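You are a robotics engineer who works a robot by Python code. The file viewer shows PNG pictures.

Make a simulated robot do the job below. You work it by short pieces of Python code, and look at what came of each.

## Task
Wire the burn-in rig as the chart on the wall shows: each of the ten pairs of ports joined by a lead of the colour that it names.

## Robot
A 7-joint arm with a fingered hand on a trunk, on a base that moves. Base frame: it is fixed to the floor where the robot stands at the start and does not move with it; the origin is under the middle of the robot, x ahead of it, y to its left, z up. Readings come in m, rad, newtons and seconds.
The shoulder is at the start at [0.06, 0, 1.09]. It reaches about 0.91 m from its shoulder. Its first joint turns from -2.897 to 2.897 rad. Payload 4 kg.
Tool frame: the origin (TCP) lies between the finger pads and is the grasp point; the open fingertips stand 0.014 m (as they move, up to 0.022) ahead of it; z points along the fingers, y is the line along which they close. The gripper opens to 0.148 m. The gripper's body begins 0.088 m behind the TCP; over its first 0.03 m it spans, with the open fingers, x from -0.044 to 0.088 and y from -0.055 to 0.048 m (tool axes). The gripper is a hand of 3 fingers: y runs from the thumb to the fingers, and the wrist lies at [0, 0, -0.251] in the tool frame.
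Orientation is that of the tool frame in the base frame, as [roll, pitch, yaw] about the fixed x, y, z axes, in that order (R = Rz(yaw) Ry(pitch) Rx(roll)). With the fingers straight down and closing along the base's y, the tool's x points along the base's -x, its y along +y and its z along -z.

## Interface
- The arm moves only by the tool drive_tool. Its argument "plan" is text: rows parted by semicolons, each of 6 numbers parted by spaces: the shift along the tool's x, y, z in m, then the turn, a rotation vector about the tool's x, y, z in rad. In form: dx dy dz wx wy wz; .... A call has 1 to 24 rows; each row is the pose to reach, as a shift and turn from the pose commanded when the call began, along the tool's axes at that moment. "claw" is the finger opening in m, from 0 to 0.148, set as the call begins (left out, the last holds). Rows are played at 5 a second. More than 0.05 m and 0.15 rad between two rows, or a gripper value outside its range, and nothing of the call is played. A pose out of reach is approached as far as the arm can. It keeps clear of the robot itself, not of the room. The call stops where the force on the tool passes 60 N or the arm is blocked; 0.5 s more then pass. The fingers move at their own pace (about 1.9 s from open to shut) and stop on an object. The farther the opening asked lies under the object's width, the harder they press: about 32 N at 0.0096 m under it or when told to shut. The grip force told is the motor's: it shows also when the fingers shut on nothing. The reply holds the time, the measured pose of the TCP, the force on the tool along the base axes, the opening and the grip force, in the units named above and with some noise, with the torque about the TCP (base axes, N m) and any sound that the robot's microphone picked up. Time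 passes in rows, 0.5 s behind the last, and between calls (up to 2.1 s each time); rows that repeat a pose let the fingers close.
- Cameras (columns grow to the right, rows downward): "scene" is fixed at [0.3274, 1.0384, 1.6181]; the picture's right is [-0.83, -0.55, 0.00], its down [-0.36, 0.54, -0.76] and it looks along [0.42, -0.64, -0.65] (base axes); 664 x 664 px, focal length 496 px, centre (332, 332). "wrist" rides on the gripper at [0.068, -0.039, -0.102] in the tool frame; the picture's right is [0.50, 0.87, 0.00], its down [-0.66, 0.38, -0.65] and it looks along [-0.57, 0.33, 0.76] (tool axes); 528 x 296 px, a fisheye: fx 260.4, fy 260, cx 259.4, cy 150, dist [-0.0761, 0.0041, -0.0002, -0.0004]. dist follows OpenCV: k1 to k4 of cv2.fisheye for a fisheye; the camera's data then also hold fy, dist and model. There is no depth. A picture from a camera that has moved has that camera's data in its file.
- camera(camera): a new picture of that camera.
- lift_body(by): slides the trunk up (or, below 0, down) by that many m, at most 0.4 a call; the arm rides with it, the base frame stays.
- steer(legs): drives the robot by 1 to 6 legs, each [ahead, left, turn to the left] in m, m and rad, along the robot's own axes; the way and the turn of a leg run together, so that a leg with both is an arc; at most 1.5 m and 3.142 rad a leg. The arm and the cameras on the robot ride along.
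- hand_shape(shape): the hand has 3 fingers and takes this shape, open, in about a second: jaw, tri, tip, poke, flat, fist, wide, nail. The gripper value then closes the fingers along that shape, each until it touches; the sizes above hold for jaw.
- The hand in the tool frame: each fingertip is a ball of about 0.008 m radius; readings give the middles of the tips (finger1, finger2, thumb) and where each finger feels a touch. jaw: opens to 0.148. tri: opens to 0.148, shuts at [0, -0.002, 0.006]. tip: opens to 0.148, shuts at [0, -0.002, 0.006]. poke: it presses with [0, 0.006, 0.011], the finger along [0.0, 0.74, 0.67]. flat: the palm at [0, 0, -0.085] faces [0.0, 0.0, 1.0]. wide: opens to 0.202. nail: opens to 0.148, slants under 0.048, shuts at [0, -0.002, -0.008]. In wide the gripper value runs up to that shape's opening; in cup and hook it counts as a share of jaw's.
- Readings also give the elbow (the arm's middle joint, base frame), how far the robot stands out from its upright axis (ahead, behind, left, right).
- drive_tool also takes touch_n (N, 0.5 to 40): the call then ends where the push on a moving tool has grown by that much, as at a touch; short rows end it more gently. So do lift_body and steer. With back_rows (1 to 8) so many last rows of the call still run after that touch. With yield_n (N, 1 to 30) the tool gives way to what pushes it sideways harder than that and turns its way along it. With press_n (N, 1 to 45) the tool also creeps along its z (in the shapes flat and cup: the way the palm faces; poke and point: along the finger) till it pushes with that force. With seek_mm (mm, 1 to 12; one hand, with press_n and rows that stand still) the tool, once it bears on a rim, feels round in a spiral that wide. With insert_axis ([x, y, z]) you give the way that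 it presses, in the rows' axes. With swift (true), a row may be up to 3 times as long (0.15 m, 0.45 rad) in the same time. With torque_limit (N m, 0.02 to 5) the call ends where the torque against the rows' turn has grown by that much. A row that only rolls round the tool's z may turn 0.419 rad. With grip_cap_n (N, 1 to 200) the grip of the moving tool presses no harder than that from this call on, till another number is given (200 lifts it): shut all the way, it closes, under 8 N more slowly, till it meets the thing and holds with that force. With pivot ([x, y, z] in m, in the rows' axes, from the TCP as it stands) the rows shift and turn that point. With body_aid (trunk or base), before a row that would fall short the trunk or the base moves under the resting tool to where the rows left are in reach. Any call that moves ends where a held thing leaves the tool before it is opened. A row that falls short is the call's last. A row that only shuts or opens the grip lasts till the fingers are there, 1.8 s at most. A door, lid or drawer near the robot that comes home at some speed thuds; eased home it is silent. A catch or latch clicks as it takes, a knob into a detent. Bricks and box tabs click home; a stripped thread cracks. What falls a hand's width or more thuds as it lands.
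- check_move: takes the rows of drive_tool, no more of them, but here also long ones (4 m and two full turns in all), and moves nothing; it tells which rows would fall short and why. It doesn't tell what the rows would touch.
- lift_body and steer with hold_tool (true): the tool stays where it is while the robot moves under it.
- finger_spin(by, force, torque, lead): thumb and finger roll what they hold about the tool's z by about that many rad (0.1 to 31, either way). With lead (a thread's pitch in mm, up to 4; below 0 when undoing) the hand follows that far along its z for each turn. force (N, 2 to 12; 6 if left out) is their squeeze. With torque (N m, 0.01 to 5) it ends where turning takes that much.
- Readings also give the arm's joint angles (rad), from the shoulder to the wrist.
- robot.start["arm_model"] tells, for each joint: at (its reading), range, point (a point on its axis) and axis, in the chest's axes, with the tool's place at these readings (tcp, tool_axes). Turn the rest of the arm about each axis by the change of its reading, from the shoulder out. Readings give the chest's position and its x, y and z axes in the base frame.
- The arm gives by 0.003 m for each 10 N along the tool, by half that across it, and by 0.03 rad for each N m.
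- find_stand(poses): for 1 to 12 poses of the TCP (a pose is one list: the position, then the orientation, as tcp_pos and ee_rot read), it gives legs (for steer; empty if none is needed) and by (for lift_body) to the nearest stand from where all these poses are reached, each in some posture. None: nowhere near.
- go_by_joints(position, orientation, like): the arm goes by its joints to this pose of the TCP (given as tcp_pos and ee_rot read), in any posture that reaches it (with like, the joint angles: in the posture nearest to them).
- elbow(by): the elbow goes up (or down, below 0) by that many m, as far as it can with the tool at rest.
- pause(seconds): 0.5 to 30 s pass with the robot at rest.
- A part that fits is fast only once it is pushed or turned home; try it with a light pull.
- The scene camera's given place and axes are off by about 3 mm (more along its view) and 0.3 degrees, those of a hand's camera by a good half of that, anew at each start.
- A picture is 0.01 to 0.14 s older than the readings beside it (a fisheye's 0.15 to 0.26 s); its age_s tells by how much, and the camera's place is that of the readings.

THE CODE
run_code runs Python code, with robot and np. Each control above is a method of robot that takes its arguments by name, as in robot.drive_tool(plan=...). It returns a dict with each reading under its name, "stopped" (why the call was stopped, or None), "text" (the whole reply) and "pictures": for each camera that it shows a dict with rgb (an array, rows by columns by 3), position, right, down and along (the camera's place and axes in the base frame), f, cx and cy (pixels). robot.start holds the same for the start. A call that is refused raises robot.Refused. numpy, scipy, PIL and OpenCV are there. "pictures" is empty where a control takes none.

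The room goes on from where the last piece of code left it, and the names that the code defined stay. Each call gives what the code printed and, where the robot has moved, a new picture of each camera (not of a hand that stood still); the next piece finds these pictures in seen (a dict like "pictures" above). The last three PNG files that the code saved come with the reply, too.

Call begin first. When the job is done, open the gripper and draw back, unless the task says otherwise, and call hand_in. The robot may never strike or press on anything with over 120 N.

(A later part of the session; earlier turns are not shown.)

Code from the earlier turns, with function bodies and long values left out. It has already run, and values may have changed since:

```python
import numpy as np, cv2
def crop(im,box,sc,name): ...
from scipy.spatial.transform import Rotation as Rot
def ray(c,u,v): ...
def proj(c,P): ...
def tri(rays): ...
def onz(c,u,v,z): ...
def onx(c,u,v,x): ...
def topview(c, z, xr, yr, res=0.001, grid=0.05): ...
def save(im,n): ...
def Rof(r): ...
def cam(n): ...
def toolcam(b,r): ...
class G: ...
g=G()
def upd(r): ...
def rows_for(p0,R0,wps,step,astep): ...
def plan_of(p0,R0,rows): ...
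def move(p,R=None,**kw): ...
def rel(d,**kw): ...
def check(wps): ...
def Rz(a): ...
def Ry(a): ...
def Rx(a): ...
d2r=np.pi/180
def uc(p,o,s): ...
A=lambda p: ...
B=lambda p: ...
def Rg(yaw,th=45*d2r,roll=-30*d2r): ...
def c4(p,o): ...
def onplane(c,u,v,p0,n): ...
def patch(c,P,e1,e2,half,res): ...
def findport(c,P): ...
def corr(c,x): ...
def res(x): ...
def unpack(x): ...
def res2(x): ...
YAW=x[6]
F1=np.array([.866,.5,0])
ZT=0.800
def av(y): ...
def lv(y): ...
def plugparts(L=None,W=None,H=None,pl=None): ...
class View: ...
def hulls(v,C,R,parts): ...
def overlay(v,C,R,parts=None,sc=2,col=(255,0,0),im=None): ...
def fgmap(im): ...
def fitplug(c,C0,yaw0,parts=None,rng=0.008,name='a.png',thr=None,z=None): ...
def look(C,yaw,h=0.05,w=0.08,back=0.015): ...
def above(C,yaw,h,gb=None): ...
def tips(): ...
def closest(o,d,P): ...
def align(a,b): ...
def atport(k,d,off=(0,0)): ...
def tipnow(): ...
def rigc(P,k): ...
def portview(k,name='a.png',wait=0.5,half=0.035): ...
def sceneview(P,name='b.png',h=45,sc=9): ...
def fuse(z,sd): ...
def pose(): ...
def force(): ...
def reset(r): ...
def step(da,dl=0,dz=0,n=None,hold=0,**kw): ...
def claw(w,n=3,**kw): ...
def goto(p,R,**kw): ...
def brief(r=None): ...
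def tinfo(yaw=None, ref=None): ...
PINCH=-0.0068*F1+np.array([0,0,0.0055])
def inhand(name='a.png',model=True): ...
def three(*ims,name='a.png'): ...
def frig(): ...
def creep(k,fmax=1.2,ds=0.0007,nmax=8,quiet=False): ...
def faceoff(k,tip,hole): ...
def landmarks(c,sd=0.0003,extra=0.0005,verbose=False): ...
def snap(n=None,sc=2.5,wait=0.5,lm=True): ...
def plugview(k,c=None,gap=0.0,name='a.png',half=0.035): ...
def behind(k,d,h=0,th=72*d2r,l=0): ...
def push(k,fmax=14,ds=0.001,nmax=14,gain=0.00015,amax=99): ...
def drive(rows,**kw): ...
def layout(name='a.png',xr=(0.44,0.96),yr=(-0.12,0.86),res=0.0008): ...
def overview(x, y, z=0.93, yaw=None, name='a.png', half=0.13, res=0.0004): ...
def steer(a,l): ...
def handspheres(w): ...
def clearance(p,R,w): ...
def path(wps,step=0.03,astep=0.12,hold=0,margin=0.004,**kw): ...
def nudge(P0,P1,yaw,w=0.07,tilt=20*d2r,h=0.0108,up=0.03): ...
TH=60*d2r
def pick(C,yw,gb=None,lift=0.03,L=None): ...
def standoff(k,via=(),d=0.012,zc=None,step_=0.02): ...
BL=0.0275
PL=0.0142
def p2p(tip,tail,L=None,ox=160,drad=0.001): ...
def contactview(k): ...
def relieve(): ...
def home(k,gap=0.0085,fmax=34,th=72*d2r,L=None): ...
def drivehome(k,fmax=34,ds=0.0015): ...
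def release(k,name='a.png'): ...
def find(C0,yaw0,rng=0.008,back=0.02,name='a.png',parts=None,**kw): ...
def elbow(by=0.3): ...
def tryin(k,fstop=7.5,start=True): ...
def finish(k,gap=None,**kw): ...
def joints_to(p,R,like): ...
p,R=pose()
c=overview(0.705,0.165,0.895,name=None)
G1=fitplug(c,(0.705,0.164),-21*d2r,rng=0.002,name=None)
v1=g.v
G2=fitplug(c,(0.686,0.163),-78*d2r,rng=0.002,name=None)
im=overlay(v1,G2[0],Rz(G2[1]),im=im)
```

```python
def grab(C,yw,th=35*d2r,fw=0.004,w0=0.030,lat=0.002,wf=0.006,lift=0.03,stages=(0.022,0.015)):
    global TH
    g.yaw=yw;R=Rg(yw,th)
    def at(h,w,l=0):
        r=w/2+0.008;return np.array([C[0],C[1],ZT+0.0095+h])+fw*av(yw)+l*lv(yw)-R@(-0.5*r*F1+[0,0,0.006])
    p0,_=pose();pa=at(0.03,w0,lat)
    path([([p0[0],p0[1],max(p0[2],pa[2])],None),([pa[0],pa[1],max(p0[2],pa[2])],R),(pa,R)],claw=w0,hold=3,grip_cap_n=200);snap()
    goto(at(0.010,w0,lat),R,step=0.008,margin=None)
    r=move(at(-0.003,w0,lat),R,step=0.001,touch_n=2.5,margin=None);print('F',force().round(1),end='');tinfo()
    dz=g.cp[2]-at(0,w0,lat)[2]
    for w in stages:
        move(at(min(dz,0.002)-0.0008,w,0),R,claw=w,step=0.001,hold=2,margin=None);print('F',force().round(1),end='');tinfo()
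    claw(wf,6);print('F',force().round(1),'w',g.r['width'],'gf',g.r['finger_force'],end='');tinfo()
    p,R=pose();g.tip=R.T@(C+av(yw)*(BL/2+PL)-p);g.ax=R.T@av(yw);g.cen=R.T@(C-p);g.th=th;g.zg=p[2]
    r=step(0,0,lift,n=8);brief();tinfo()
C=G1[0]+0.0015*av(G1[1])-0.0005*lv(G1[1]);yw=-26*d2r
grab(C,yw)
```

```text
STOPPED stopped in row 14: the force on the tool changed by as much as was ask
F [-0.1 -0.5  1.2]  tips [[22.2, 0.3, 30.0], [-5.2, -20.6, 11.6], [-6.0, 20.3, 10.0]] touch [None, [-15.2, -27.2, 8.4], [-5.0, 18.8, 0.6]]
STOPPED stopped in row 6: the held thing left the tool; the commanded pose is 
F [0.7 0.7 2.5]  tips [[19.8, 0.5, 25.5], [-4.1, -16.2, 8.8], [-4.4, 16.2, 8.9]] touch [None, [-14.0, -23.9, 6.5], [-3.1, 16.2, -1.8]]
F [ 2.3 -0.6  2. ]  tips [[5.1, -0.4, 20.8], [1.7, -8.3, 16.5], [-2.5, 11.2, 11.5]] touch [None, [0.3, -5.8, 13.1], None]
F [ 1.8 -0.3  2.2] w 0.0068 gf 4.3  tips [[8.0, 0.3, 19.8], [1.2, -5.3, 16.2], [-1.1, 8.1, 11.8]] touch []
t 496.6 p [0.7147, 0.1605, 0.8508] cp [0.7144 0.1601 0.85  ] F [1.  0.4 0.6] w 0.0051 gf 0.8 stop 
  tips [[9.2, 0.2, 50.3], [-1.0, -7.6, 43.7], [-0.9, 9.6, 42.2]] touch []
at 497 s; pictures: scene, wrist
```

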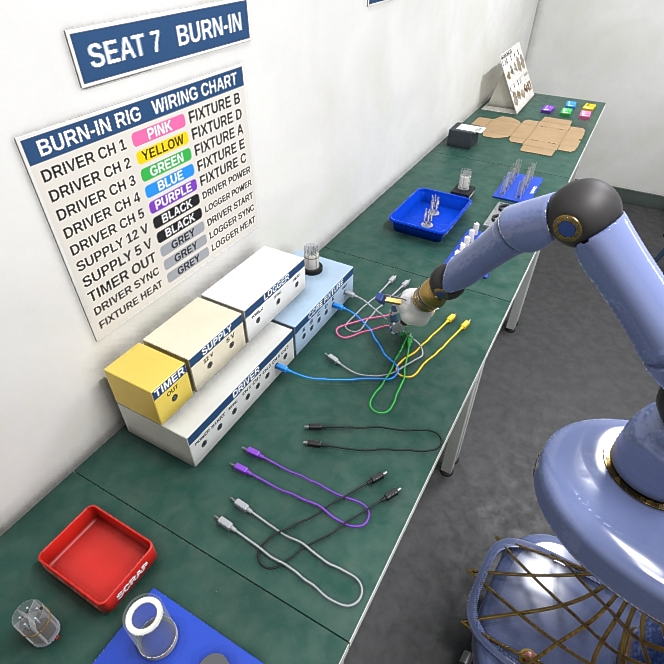

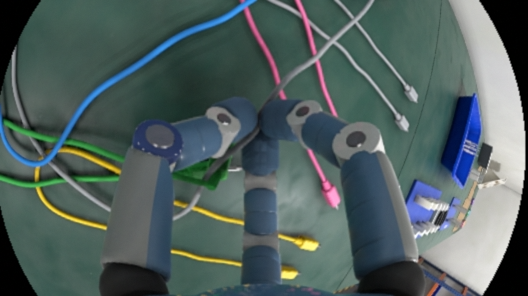

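```python
c=snap(None);crop(c['rgb'],(100,60,360,260),4,'a.png');sceneview(np.array([0.69,0.2,0.81]),'b.png',h=45,sc=8);brief()
```

```text
t 497.1 p [0.7146, 0.1606, 0.8506] cp [0.7145 0.1602 0.85  ] F [ 0.28 -0.24 -0.39] w 0.0051 gf 0.6 stop
at 497 s; pictures: scene, wrist, a.png, b.png
```

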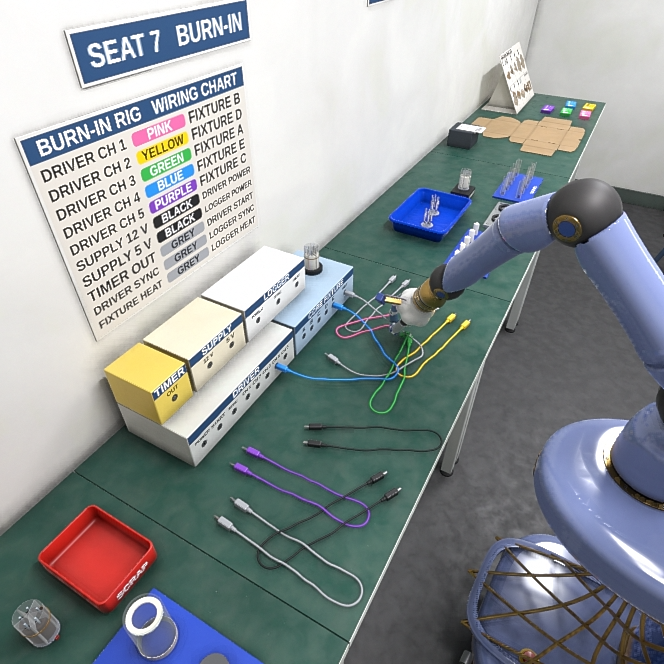

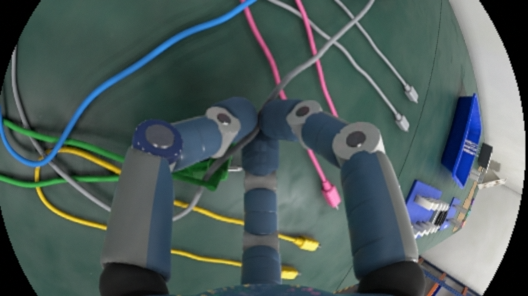

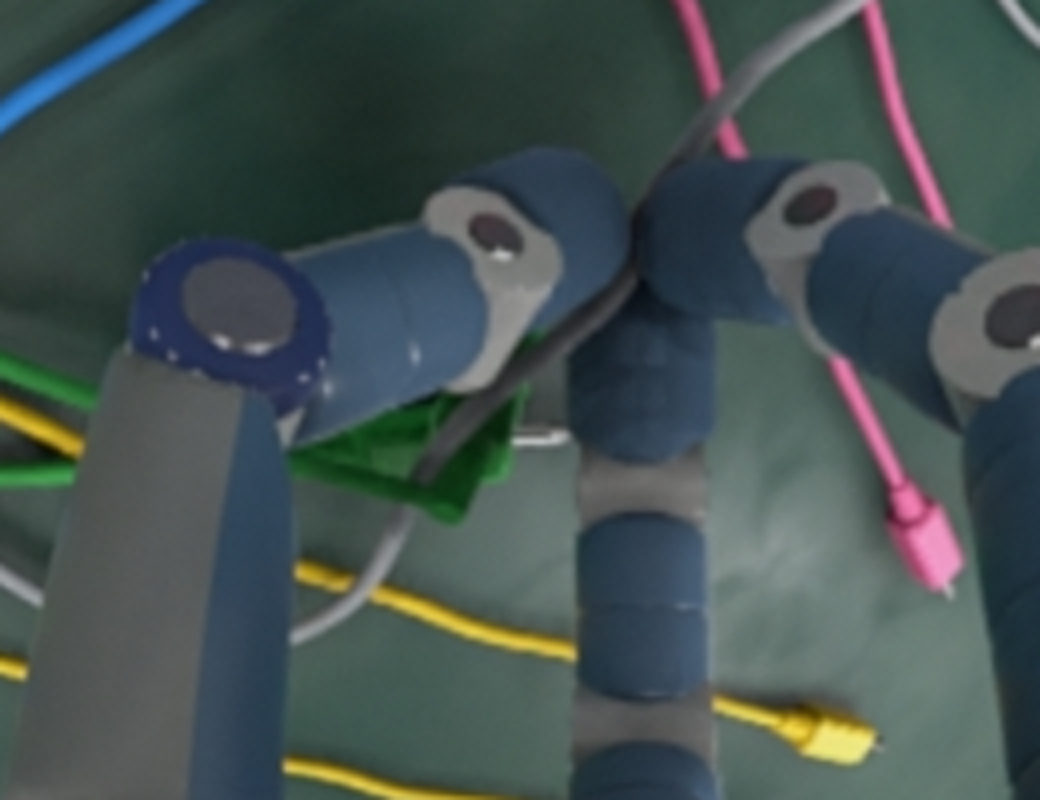

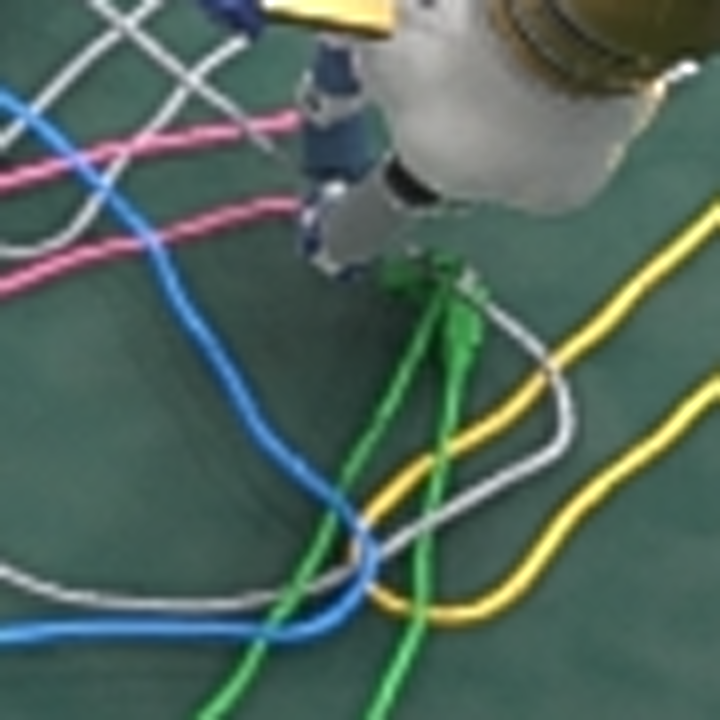

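```python
p,R=pose();move(p+[0.02,0.04,0.0],R,step=0.006);brief()
c=snap(None);crop(c['rgb'],(100,60,420,280),3,'a.png')
```

```text
t 499.1 p [0.7343, 0.2008, 0.8492] cp [0.7345 0.2003 0.8498] F [ 0.3 -0.5  0.8] w 0.0052 gf 0.8 stop
at 500 s; pictures: scene, wrist, a.png
```

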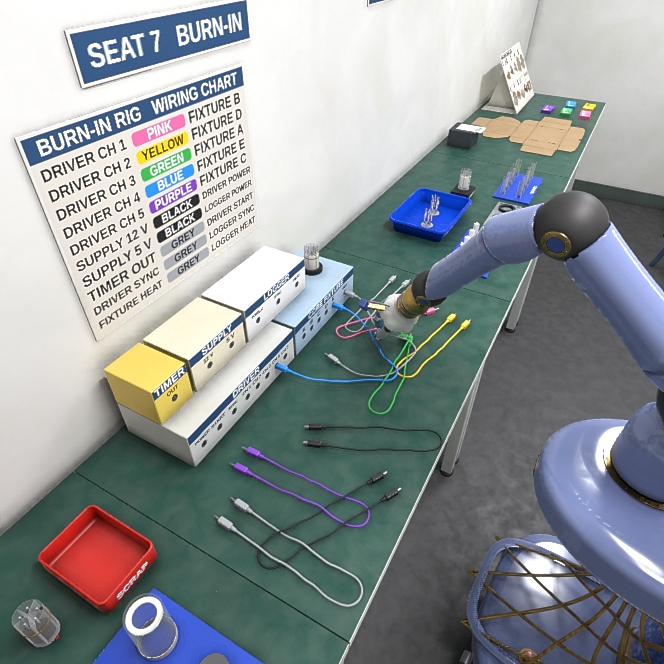

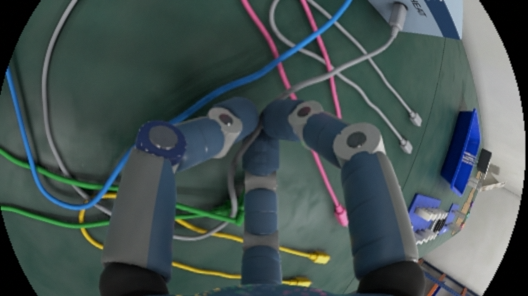

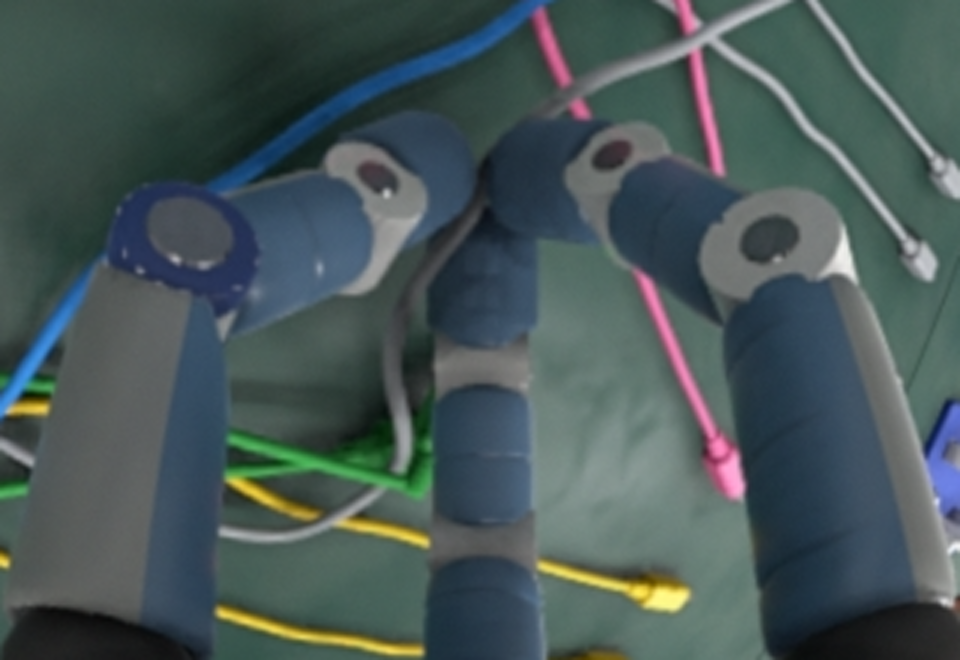

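```python
p,R=pose();path([(p+[-0.005,0.05,-0.005],R),(p+[-0.01,0.075,-0.015],R)],step=0.006);brief()
c=snap(None);crop(c['rgb'],(100,60,420,290),3,'a.png')
```

```text
STOPPED stopped in row 10: the held thing left the tool; the commanded pose is
t 504.1 p [0.7286, 0.2442, 0.8436] cp [0.7286 0.2442 0.8436] F [-0.7  0.3 -1.3] w 0.0065 gf 0.1 stop stopped in row 10: the held thing left the tool; the command
at 505 s; pictures: scene, wrist, a.png
```

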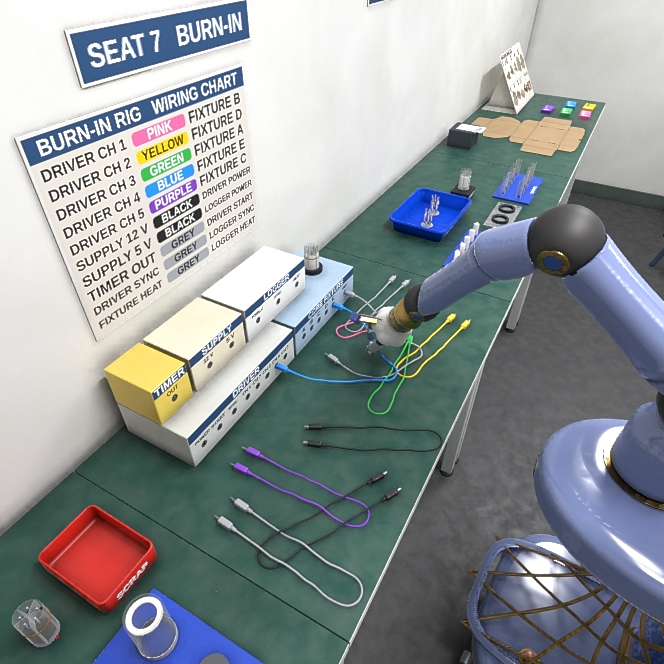

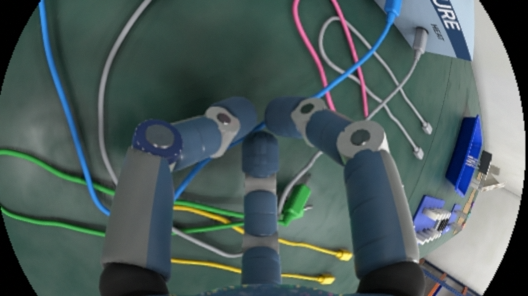

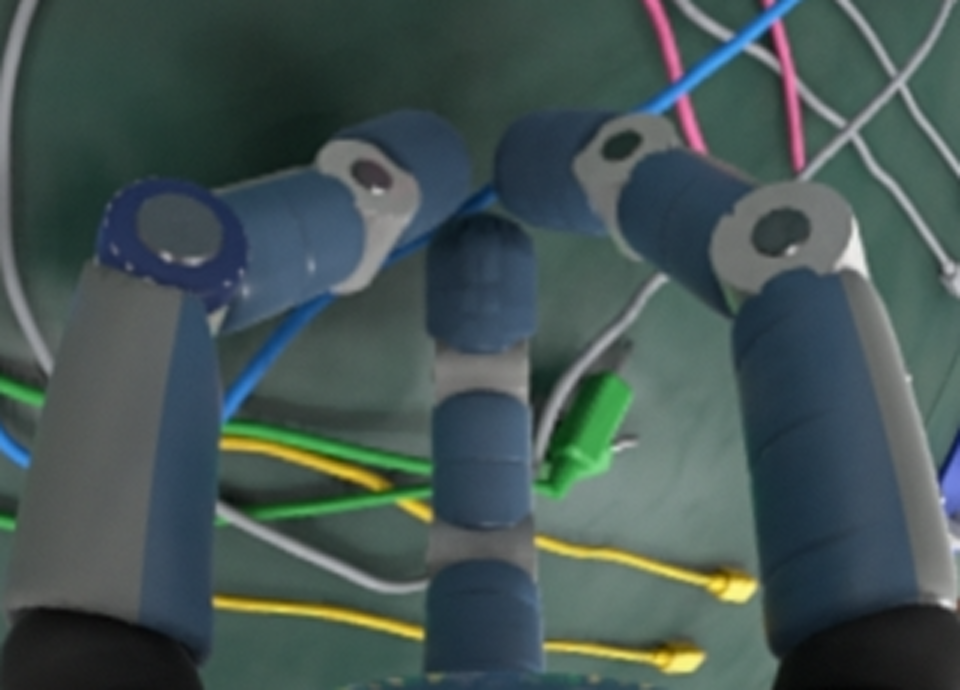

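```python
step(0,0,0.05,n=4)
c=overview(0.70,0.165,0.895,name='a.png',half=0.075,res=0.0002);print(g.r['joint angles'])
```

```text
[0.888, 0.696, 0.606, 1.918, -0.002, -0.005, 1.503]
at 511 s; pictures: scene, wrist, a.png
```

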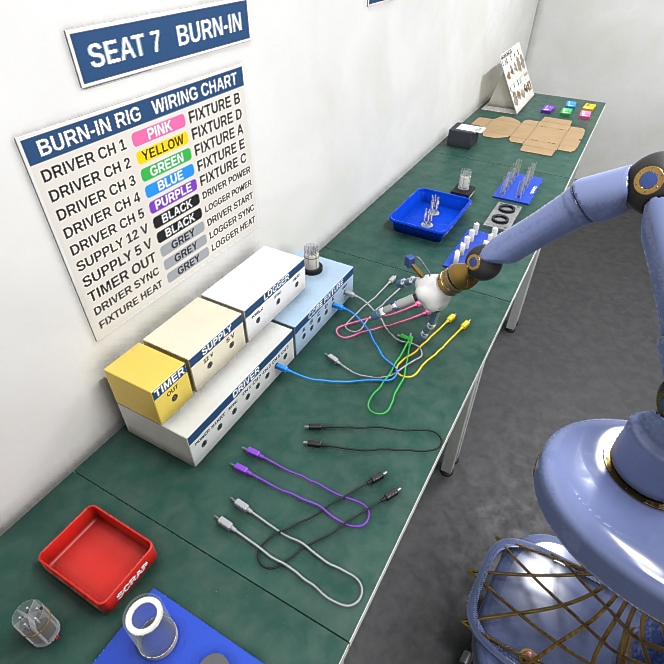

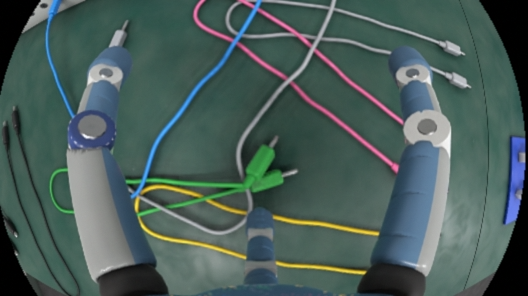

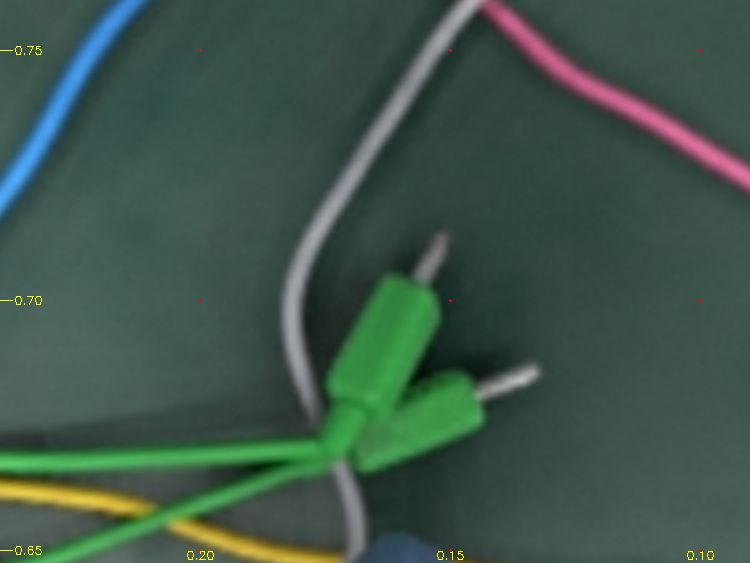

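```python
cA=g.c;Cg=np.array([0.69,0.163,0.812])
TH=45*d2r;cB=look(Cg,-30*d2r,h=0.055,back=0.005,w=0.09);TH=60*d2r
vA=View(cA,Cg,0.035,500,up=av(-0.5));vB=View(cB,Cg,0.035,500,up=av(-0.5))
save(np.hstack([vA.im,vB.im]),'a.png')
```

```text
at 513 s; pictures: scene, wrist, a.png
```

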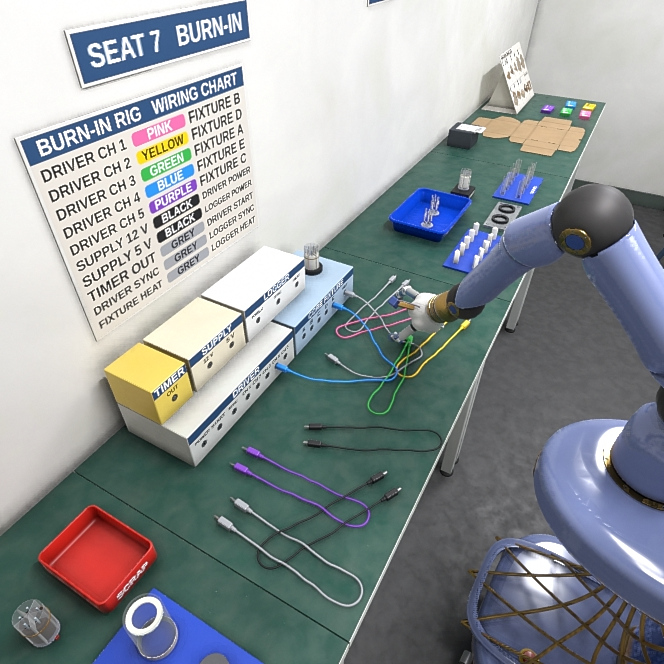

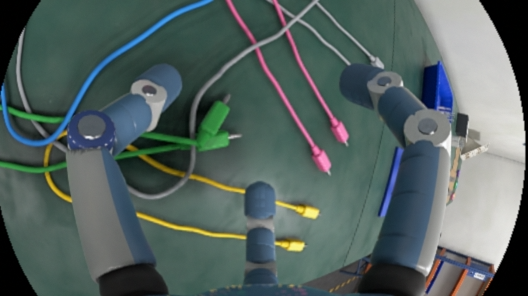

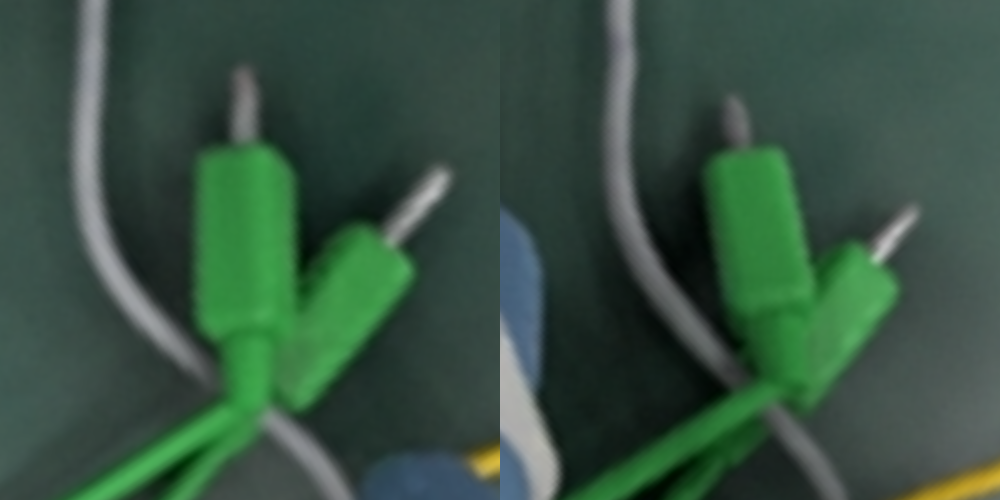

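```python
T1,e1=tri([vA.ray(245,66),vB.ray(732-500,94)]);T2,e2=tri([vA.ray(247,402),vB.ray(786-500,385)]);T3,e3=tri([vA.ray(447,170),vB.ray(917-500,207)])
a=T1-T2;print(T1,e1,T2,e2,np.linalg.norm(a),np.arctan2(a[1],a[0])/d2r,np.arcsin(a[2]/np.linalg.norm(a))/d2r,T3,e3)
```

```text
[0.7129 0.1508 0.8056] [0.0003276413212016586, 0.0003276413212015868] [0.6723 0.1731 0.8235] [0.00059470428585263, 0.0005947042858529447] 0.04965757536898367 -28.778729870663017 -21.16783178613596 [0.6858 0.1329 0.81  ] [0.0005311584730587499, 0.0005311584730590197]
at 513 s; pictures: none, as the robot has not moved
```

```python
def pick3d(tip,a,roll=0,threl=50*d2r,gb=0.0065,h=0.003,w0=0.024):
    a=a/np.linalg.norm(a);yw=np.arctan2(a[1],a[0]);g.yaw=yw
    Rp=Rz(yw)@Ry(-np.arcsin(a[2]))@Rx(roll);R=Rp@Rg(0,threl);C=tip-a*(BL/2+PL);u=Rp[:,2]
    pg=C-gb*a+h*u-R@PINCH;p0,_=pose();pa=pg+0.03*u
    path([([p0[0],p0[1],max(p0[2],pa[2])],None),([pa[0],pa[1],max(p0[2],pa[2])],R),(pa,R)],claw=w0,hold=3,grip_cap_n=200);snap()
    goto(pg+0.012*u,R,step=0.006,margin=None)
    r=move(pg+0.001*u,R,step=0.001,touch_n=2,margin=None);print('left',(g.cp-pg)@u,end='');tinfo()
    c=snap();im0=View(c,C,0.035,400,up=a).im
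    move(pg,R,claw=0.016,step=0.001,hold=3,margin=None);tinfo()
    claw(0.011,5);tinfo();claw(0.0,6);print('w',g.r['width'],'gf',g.r['finger_force'],end='');tinfo()
    p,R=pose();g.tip=R.T@(tip-p);g.ax=R.T@a;g.rad=np.linalg.norm(g.tip-PINCH)
    r=step(0,0,0.025,n=8);brief();tinfo()
    c=snap();save(np.hstack([im0,View(c,C+[0,0,0.025],0.035,400,up=a).im]),'a.png')
pick3d(T1,T1-T2,roll=-18*d2r)
```

```text
left 0.001206223896675615  tips [[21.3, 3.9, 33.1], [-3.9, -19.6, 25.4], [-8.0, 12.0, 14.2]] touch []
  tips [[12.0, 1.2, 30.1], [0.3, -14.3, 25.8], [-5.0, 8.2, 17.9]] touch [None, [-1.4, -8.4, 23.7], [-2.9, 2.3, 19.0]]
  tips [[9.9, 1.8, 31.0], [1.4, -13.5, 26.2], [-3.8, 8.1, 16.8]] touch [None, [-0.1, -9.2, 24.1], [-2.7, 1.8, 19.4]]
w 0.0001 gf 0.1  tips [[10.4, 1.0, 28.3], [1.8, -11.5, 25.3], [-0.6, 5.1, 19.1]] touch [None, [3.3, -9.6, 17.5], [0.1, 0.7, 14.7]]
t 527.6 p [0.6905, 0.1661, 0.854] cp [0.6903 0.1671 0.8542] F [ 0.4  0.2 -0.4] w 0.0001 gf 31.9 stop 
  tips [[5.9, 3.6, 49.9], [7.6, -4.2, 55.2], [0.3, 4.1, 44.9]] touch []
at 528 s; pictures: scene, wrist, a.png
```

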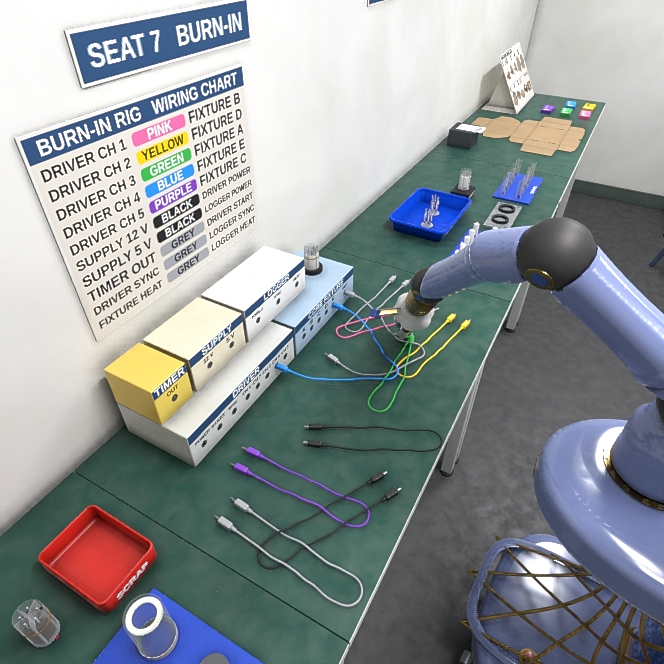

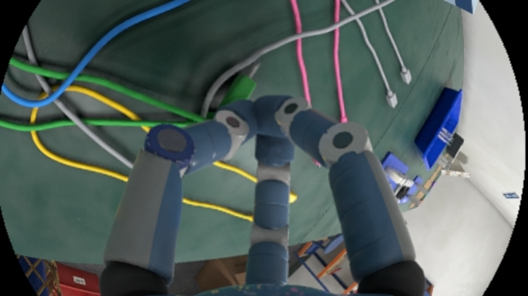

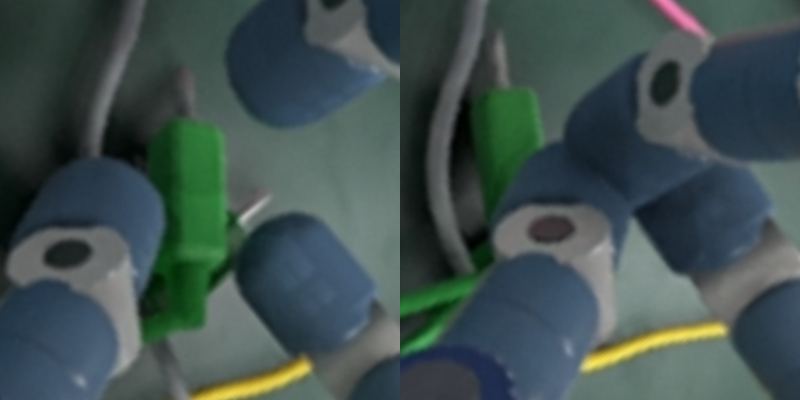

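```python
step(0,0,0.04,n=4)
cA=overview(0.70,0.165,0.895,name=None)
TH=45*d2r;cB=look(Cg,-30*d2r,h=0.055,back=0.005,w=0.09);TH=60*d2r
vA=View(cA,Cg,0.04,500,up=av(-0.5));vB=View(cB,Cg,0.04,500,up=av(-0.5))
save(np.hstack([vA.im,vB.im]),'a.png');print(g.r['joint angles'])
```

```text
[0.251, 0.6, 0.068, 2.072, 0.745, -0.386, 0.557]
at 539 s; pictures: scene, wrist, a.png
```

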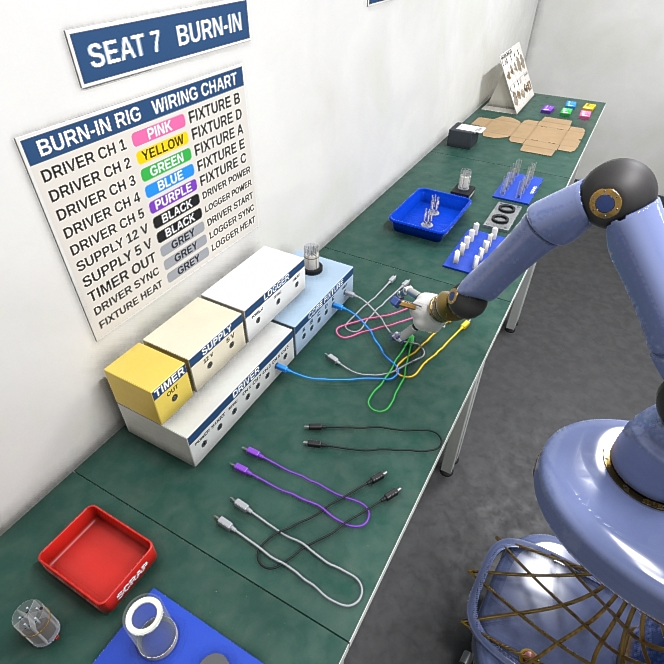

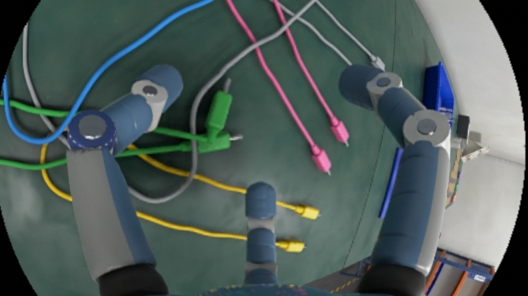

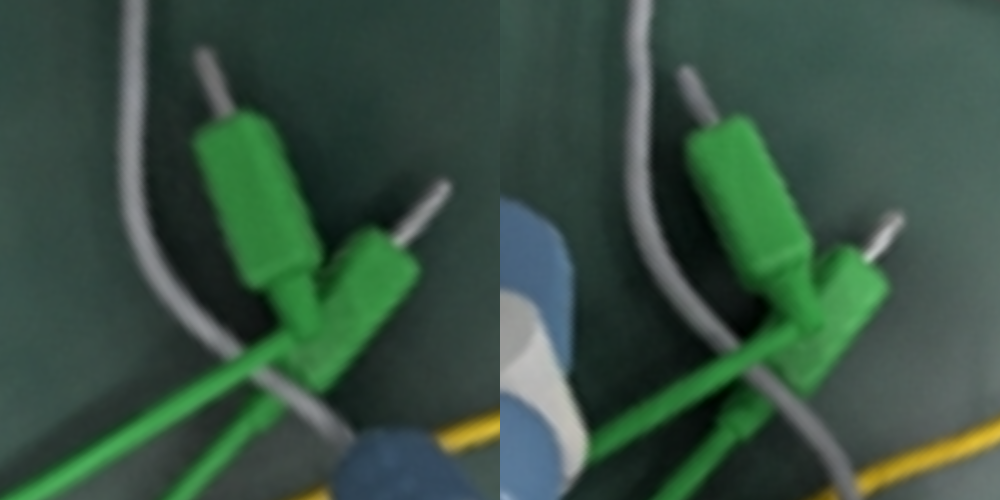

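```python
T1,e1=tri([vA.ray(204,48),vB.ray(684-500,68)]);T2,e2=tri([vA.ray(306,328),vB.ray(806-500,320)])
a=T1-T2;print(T1,e1,T2,e2,np.linalg.norm(a),np.arctan2(a[1],a[0])/d2r,np.arcsin(a[2]/np.linalg.norm(a))/d2r)
def pick3d(tip,a,roll=0,threl=50*d2r,gb=0.0065,h=0.003,w0=0.024,ws=(0.011,),lift=0.025):
    a=a/np.linalg.norm(a);yw=np.arctan2(a[1],a[0]);g.yaw=yw
    Rp=Rz(yw)@Ry(-np.arcsin(a[2]))@Rx(roll);R=Rp@Rg(0,threl);C=tip-a*(BL/2+PL);u=Rp[:,2]
    pg=C-gb*a+h*u-R@PINCH;p0,_=pose();pa=pg+0.03*u;print('pinch z',(C-gb*a+h*u)[2])
    path([([p0[0],p0[1],max(p0[2],pa[2])],None),([pa[0],pa[1],max(p0[2],pa[2])],R),(pa,R)],claw=w0,hold=3,grip_cap_n=200);snap()
    goto(pg+0.012*u,R,step=0.006,margin=None)
    r=move(pg+0.001*u,R,step=0.001,touch_n=2,margin=None);print('left',(g.cp-pg)@u,end='');tinfo()
    c=snap();im0=View(c,C,0.035,400,up=a).im
    move(pg,R,claw=0.016,step=0.001,hold=3,margin=None);tinfo()
    for w in ws: claw(w,5);print('w',g.r['width'],'gf',g.r['finger_force'],end='');tinfo()
    p,R=pose();g.tip=R.T@(tip-p);g.ax=R.T@a;g.rad=np.linalg.norm(g.tip-PINCH)
    r=step(0,0,lift,n=8);brief();tinfo()
    c=snap();save(np.hstack([im0,View(c,C+[0,0,lift],0.035,400,up=a).im]),'a.png')
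pick3d(T1,a,roll=-8*d2r,threl=42*d2r,gb=0.002,h=0.0012,w0=0.020,ws=(0.012,0.009))
```

```text
[0.7233 0.1536 0.8021] [0.0005992852921060444, 0.0005992852921060568] [0.6755 0.1612 0.8155] [0.0005047863194216711, 0.000504786319421649] 0.05025016209235589 -9.121514350343457 -15.459498589260496
pinch z 0.8112711209712323
left 0.0015343947479318208  tips [[18.5, 0.9, 22.0], [-5.1, -16.8, 12.6], [-5.9, 13.9, 9.5]] touch []
  tips [[10.6, 0.7, 21.5], [-2.4, -13.2, 13.2], [-4.1, 11.1, 9.9]] touch [None, [-2.5, -7.2, 13.2], [-3.6, 4.0, 11.0]]
w 0.0131 gf 4.1  tips [[8.1, -0.4, 19.4], [-2.4, -13.2, 13.2], [-3.4, 10.4, 10.5]] touch [[9.4, 0.3, 10.7], [-1.8, -6.9, 13.3], [-3.9, 4.2, 11.4]]
w 0.0102 gf 6.7  tips [[6.6, -0.2, 19.0], [-0.7, -13.2, 13.3], [-3.5, 8.6, 10.6]] touch [[7.8, 0.5, 10.8], [-0.9, -7.7, 14.2], [-3.5, 3.6, 10.8]]
t 553.7 p [0.6993, 0.1579, 0.8429] cp [0.6989 0.1588 0.844 ] F [ 0.3  0.4 -0.3] w 0.0078 gf 0.3 stop 
  tips [[9.6, 1.1, 43.2], [-1.1, -13.1, 37.5], [-4.5, 10.9, 33.6]] touch [None, [-1.1, -7.5, 36.6], [-3.2, 4.1, 34.2]]
at 554 s; pictures: scene, wrist, a.png
```

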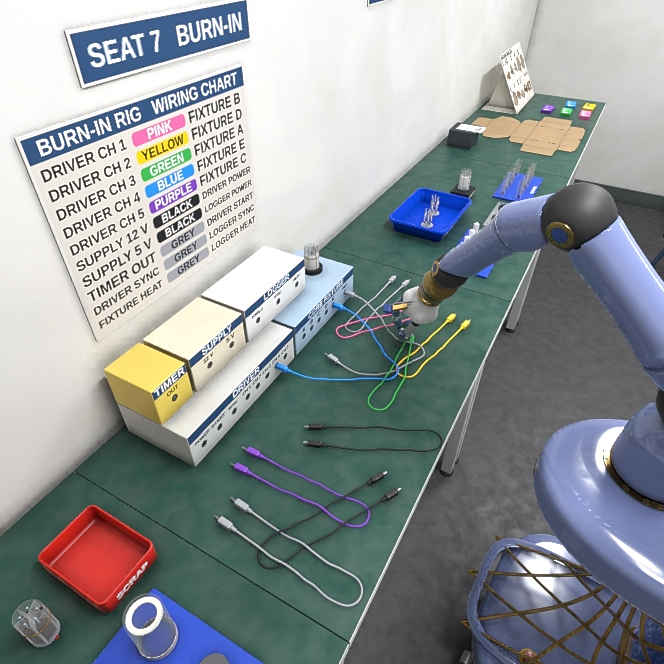

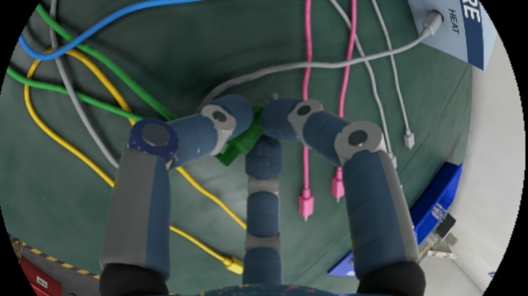

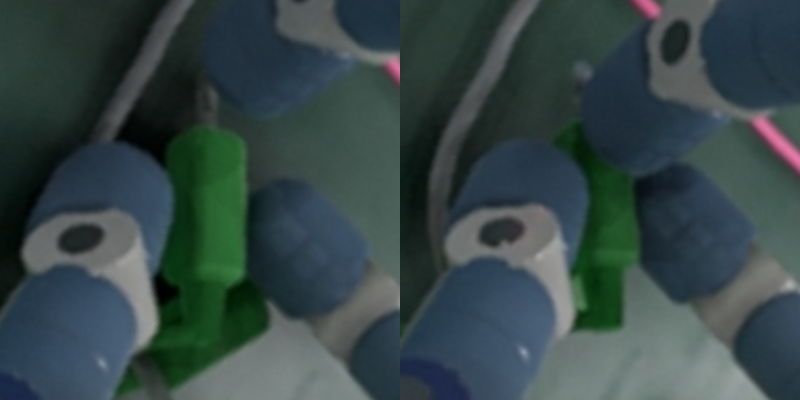

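```python
claw(0.0075,4);brief();tinfo()
p,R=pose()
Rn=Rz(25*d2r)@R
path([(p+[-0.02,0.01,0.04],R),((0.61,0.24,0.94),R),((0.61,0.36,0.96),Rn),((0.76,0.47,0.89),Rn)],step=0.015);brief();tinfo()
c=snap('a.png',sc=1.5)
```

```text
t 555.3 p [0.699, 0.158, 0.8426] cp [0.6988 0.1589 0.8438] F [-0.17  0.05 -0.06] w 0.0078 gf 0.1 stop 
  tips [[9.6, 1.1, 43.0], [-0.3, -14.2, 37.6], [-3.2, 10.4, 32.8]] touch [None, [-2.4, -8.5, 36.1], [-3.3, 3.8, 33.8]]
t 563.4 p [0.7611, 0.4708, 0.89] cp [0.7605 0.4703 0.89  ] F [ 0.7 -0.8  0. ] w 0.0071 gf 0.1 stop 
  tips [[8.2, 5.1, 89.1], [5.9, -13.1, 83.2], [-7.3, 7.3, 79.7]] touch [None, [2.7, -7.4, 82.2], [-4.5, 1.8, 81.0]]
at 564 s; pictures: scene, wrist, a.png
```

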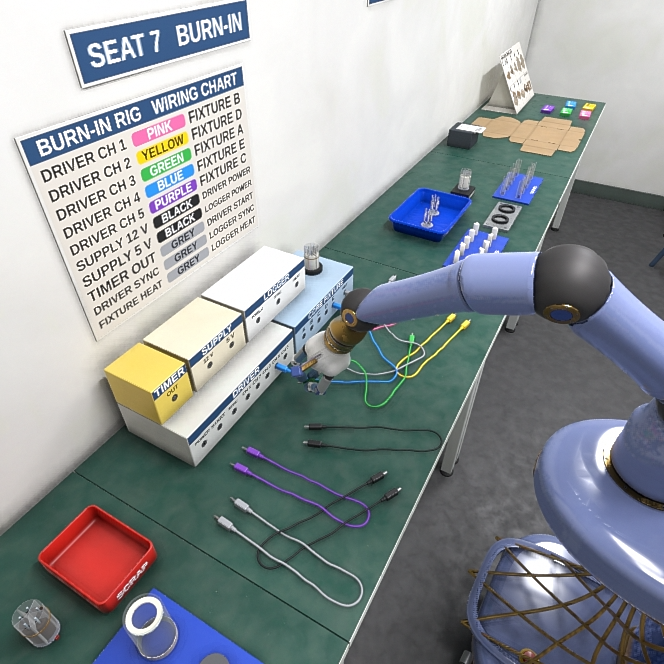

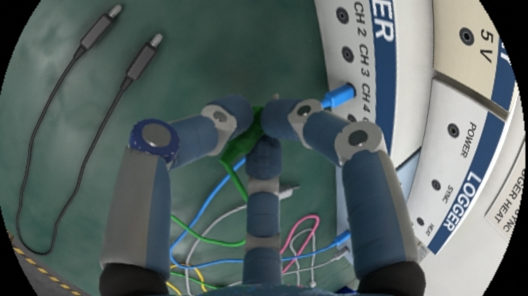

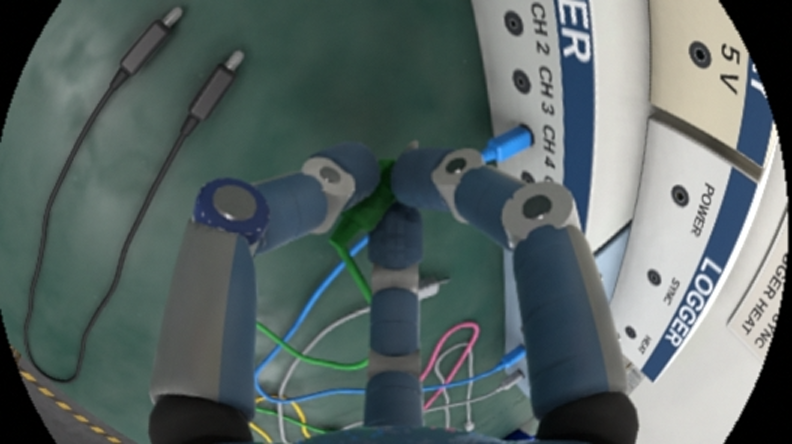

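```python
def putdown(P,yaw,via=(),th=48*d2r,h=0.008):
    R=Rg(yaw,th);g.yaw=yaw
    f=lambda Q,z:np.array([Q[0],Q[1],ZT+z])-R@PINCH
    path([(f(q,q[2]),R) for q in via]+[(f(P,0.010+h),R)],step=0.012,margin=0.002)
    r=move(f(P,0.007),R,step=0.001,touch_n=1.5,margin=None);tinfo()
    step(0,0,0.0005,n=1,hold=4,claw=0.021);step(0,0,0.03,n=5)
putdown((0.812,0.487),15*d2r,via=[(0.70,0.465,0.06),(0.715,0.468,0.028)])
C,yw=find((0.814,0.487),15*d2r,rng=0.008,back=0.03)
```

```text
STOPPED stopped in row 11: the force on the tool changed by as much as was ask
  tips [[9.2, 0.8, 21.3], [1.0, -13.4, 9.6], [0.2, 10.6, 8.8]] touch [None, [1.7, -7.1, 9.9], [1.1, 5.8, 7.0]]
plug [0.8137 0.4884 0.8058] yaw 16.2 shift mm [-0.3281  1.4467] score 0.74
joints [0.279, 0.944, 0.635, 1.873, 0.255, -0.639, 0.34] elbow [0.4259, 0.2665, 1.2362]
at 576 s; pictures: scene, wrist, a.png
```

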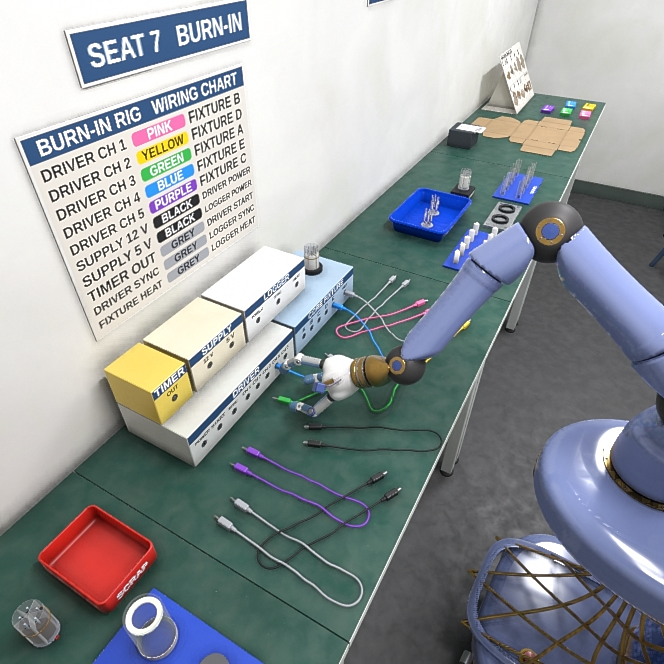

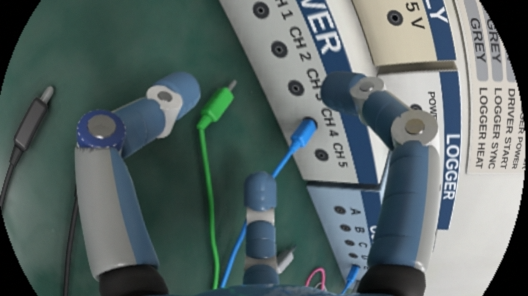

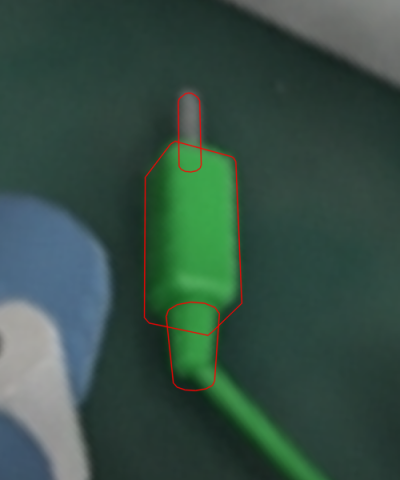

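```python
pick(C,yw)
standoff('CH3')
```

```text
STOPPED stopped in row 9: the force on the tool changed by as much as was aske
F [-0.  -0.3  0.3]  tips [[9.8, 0.1, 26.0], [1.4, -11.5, 8.8], [0.1, 13.4, 8.5]] touch [None, [1.0, -5.9, 7.9], [1.0, 5.3, 8.0]]
F [-0.  -0.1  0.3]  tips [[7.4, 0.1, 22.1], [1.3, -10.9, 9.4], [0.7, 11.7, 8.9]] touch [None, [0.7, -5.4, 8.1], [1.2, 5.7, 8.0]]
F [0.3 0.1 1.1] w 0.0129 gf 22.3  tips [[1.3, -1.0, 18.2], [1.1, -10.9, 10.0], [1.1, 10.7, 9.5]] touch [[5.7, -1.3, 10.5], [0.3, -6.6, 10.3], [1.4, 6.2, 10.3]]
t 588.2 p [0.8082, 0.4862, 0.846] cp [0.8063 0.4863 0.8467] F [-0.1 -0.5  0. ] w 0.0125 gf 22.2 stop 
  tips [[0.0, -0.9, 46.6], [1.1, -10.9, 39.8], [1.1, 10.7, 39.2]] touch [[3.6, -0.1, 39.9], [1.4, -6.5, 38.8], [1.9, 6.1, 38.4]]
t 592.1 p [0.8277, 0.4665, 0.8453] cp [0.827  0.4675 0.8453] F [0.44 0.12 0.  ] w 0.0127 gf 22.4 stop 
tip [-11.6923  -0.2492  -1.0242] joints [0.143, 1.04, 0.555, 1.674, 0.497, -0.702, 0.284] elbow [0.4452, 0.3043, 1.207]
at 592 s; pictures: scene, wrist, a.png
```

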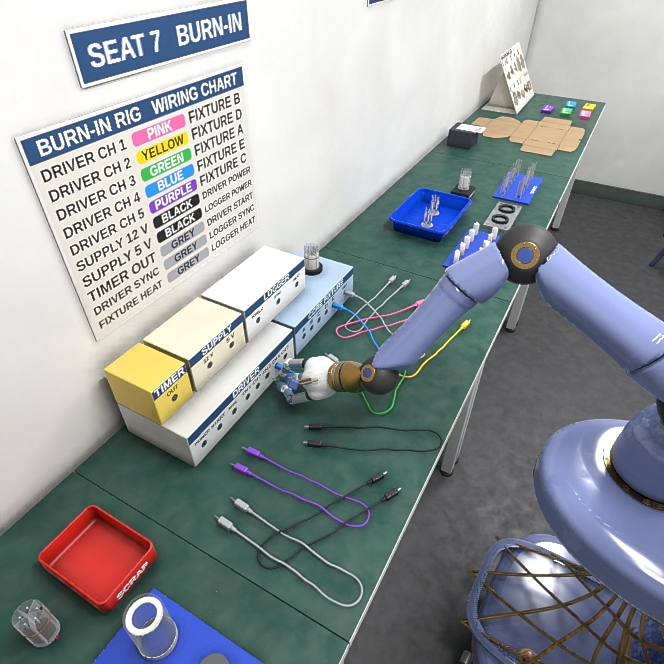

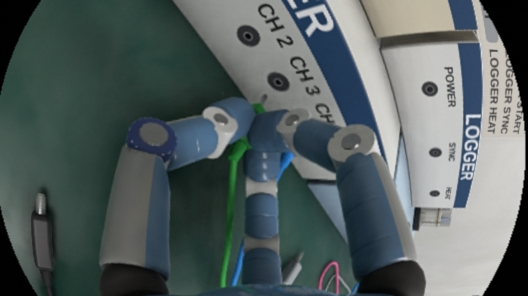

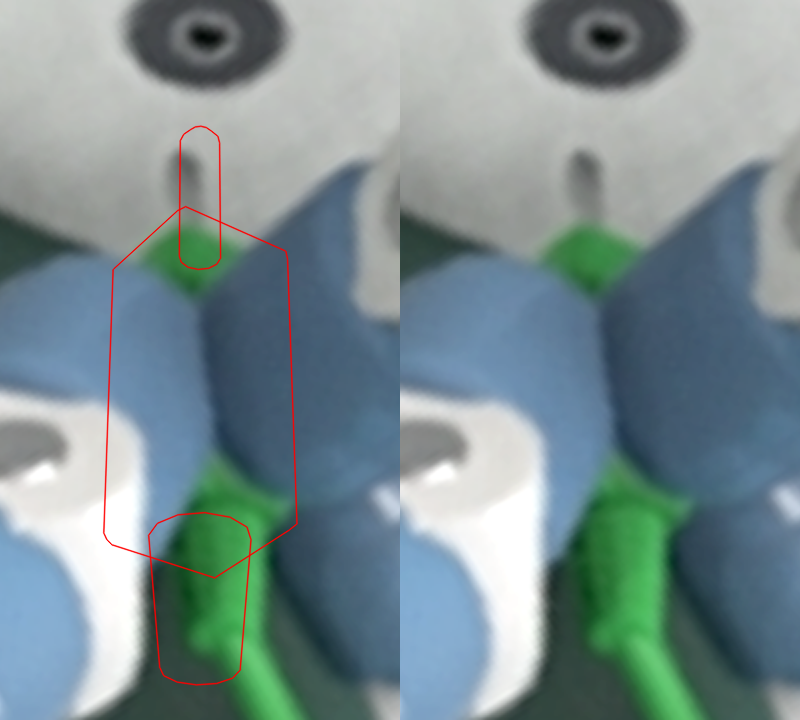

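```python
p2p((183,149),(228,640),drad=0.0023)
finish('CH3')
```

```text
res [ 0.71 -1.15 -0.04 -1.32] tip moved [ 0.4 -0.5 -3.4] pitch -5.1 yaw 0.9
-2.3 [-0.1  0.3  0. ]; -1.3 [-0.4  0.1  0.1]; -0.1 [-0.  -0.2  0.2]; 0.4 [-0.9 -0.7  0.6]; 1.5 [-1.  -0.8  0.8]; 1.9 [-2.1  0.1  0.7]; 2.9 [-2.2  0.5  1.3]; 3.3 [-3.7  0.2  1.3]; 4.7 [-2.8  0.7  1.4]; 5.6 [-2.8  0.2  0.8]; 6.2 [-3.9 -0.2  1.4]; 6.4 [-6.1 -1.3  1.2]; 7.3 [-6.3 -0.3  1.5]; 7.9 [-7.4  0.2  0.5]; 7.9 [-10.   -1.1   1.1]; 
tip [11.6369 -0.2918  1.4359]
in 7.940282132001705
F [-0.7 -0.   1. ] w 0.0034  tips [[10.2, -1.2, 46.5], [4.3, -7.2, 29.7], [4.4, 6.9, 29.4]] touch [[14.4, -3.6, 41.3], [6.6, -2.4, 33.1], [4.8, 2.7, 33.3]]
0.4 [-3. -1.  4.] ; 0.9 [-6. -1.  4.] ; 1.5 [-8. -2.  4.] ; 2.1 [-11.  -2.   4.] ; 2.7 [-13.  -1.   3.] ; 3.2 [-16.  -2.   2.] ; 3.9 [-18.  -2.   2.] ; 6.9 [-14.  -1.   1.] snap; 7.8 [-16.  -1.   1.] ; 7.3 [-21.  -2.   1.] ; 
SNAP None
at 638 s; pictures: scene, wrist, a.png
```

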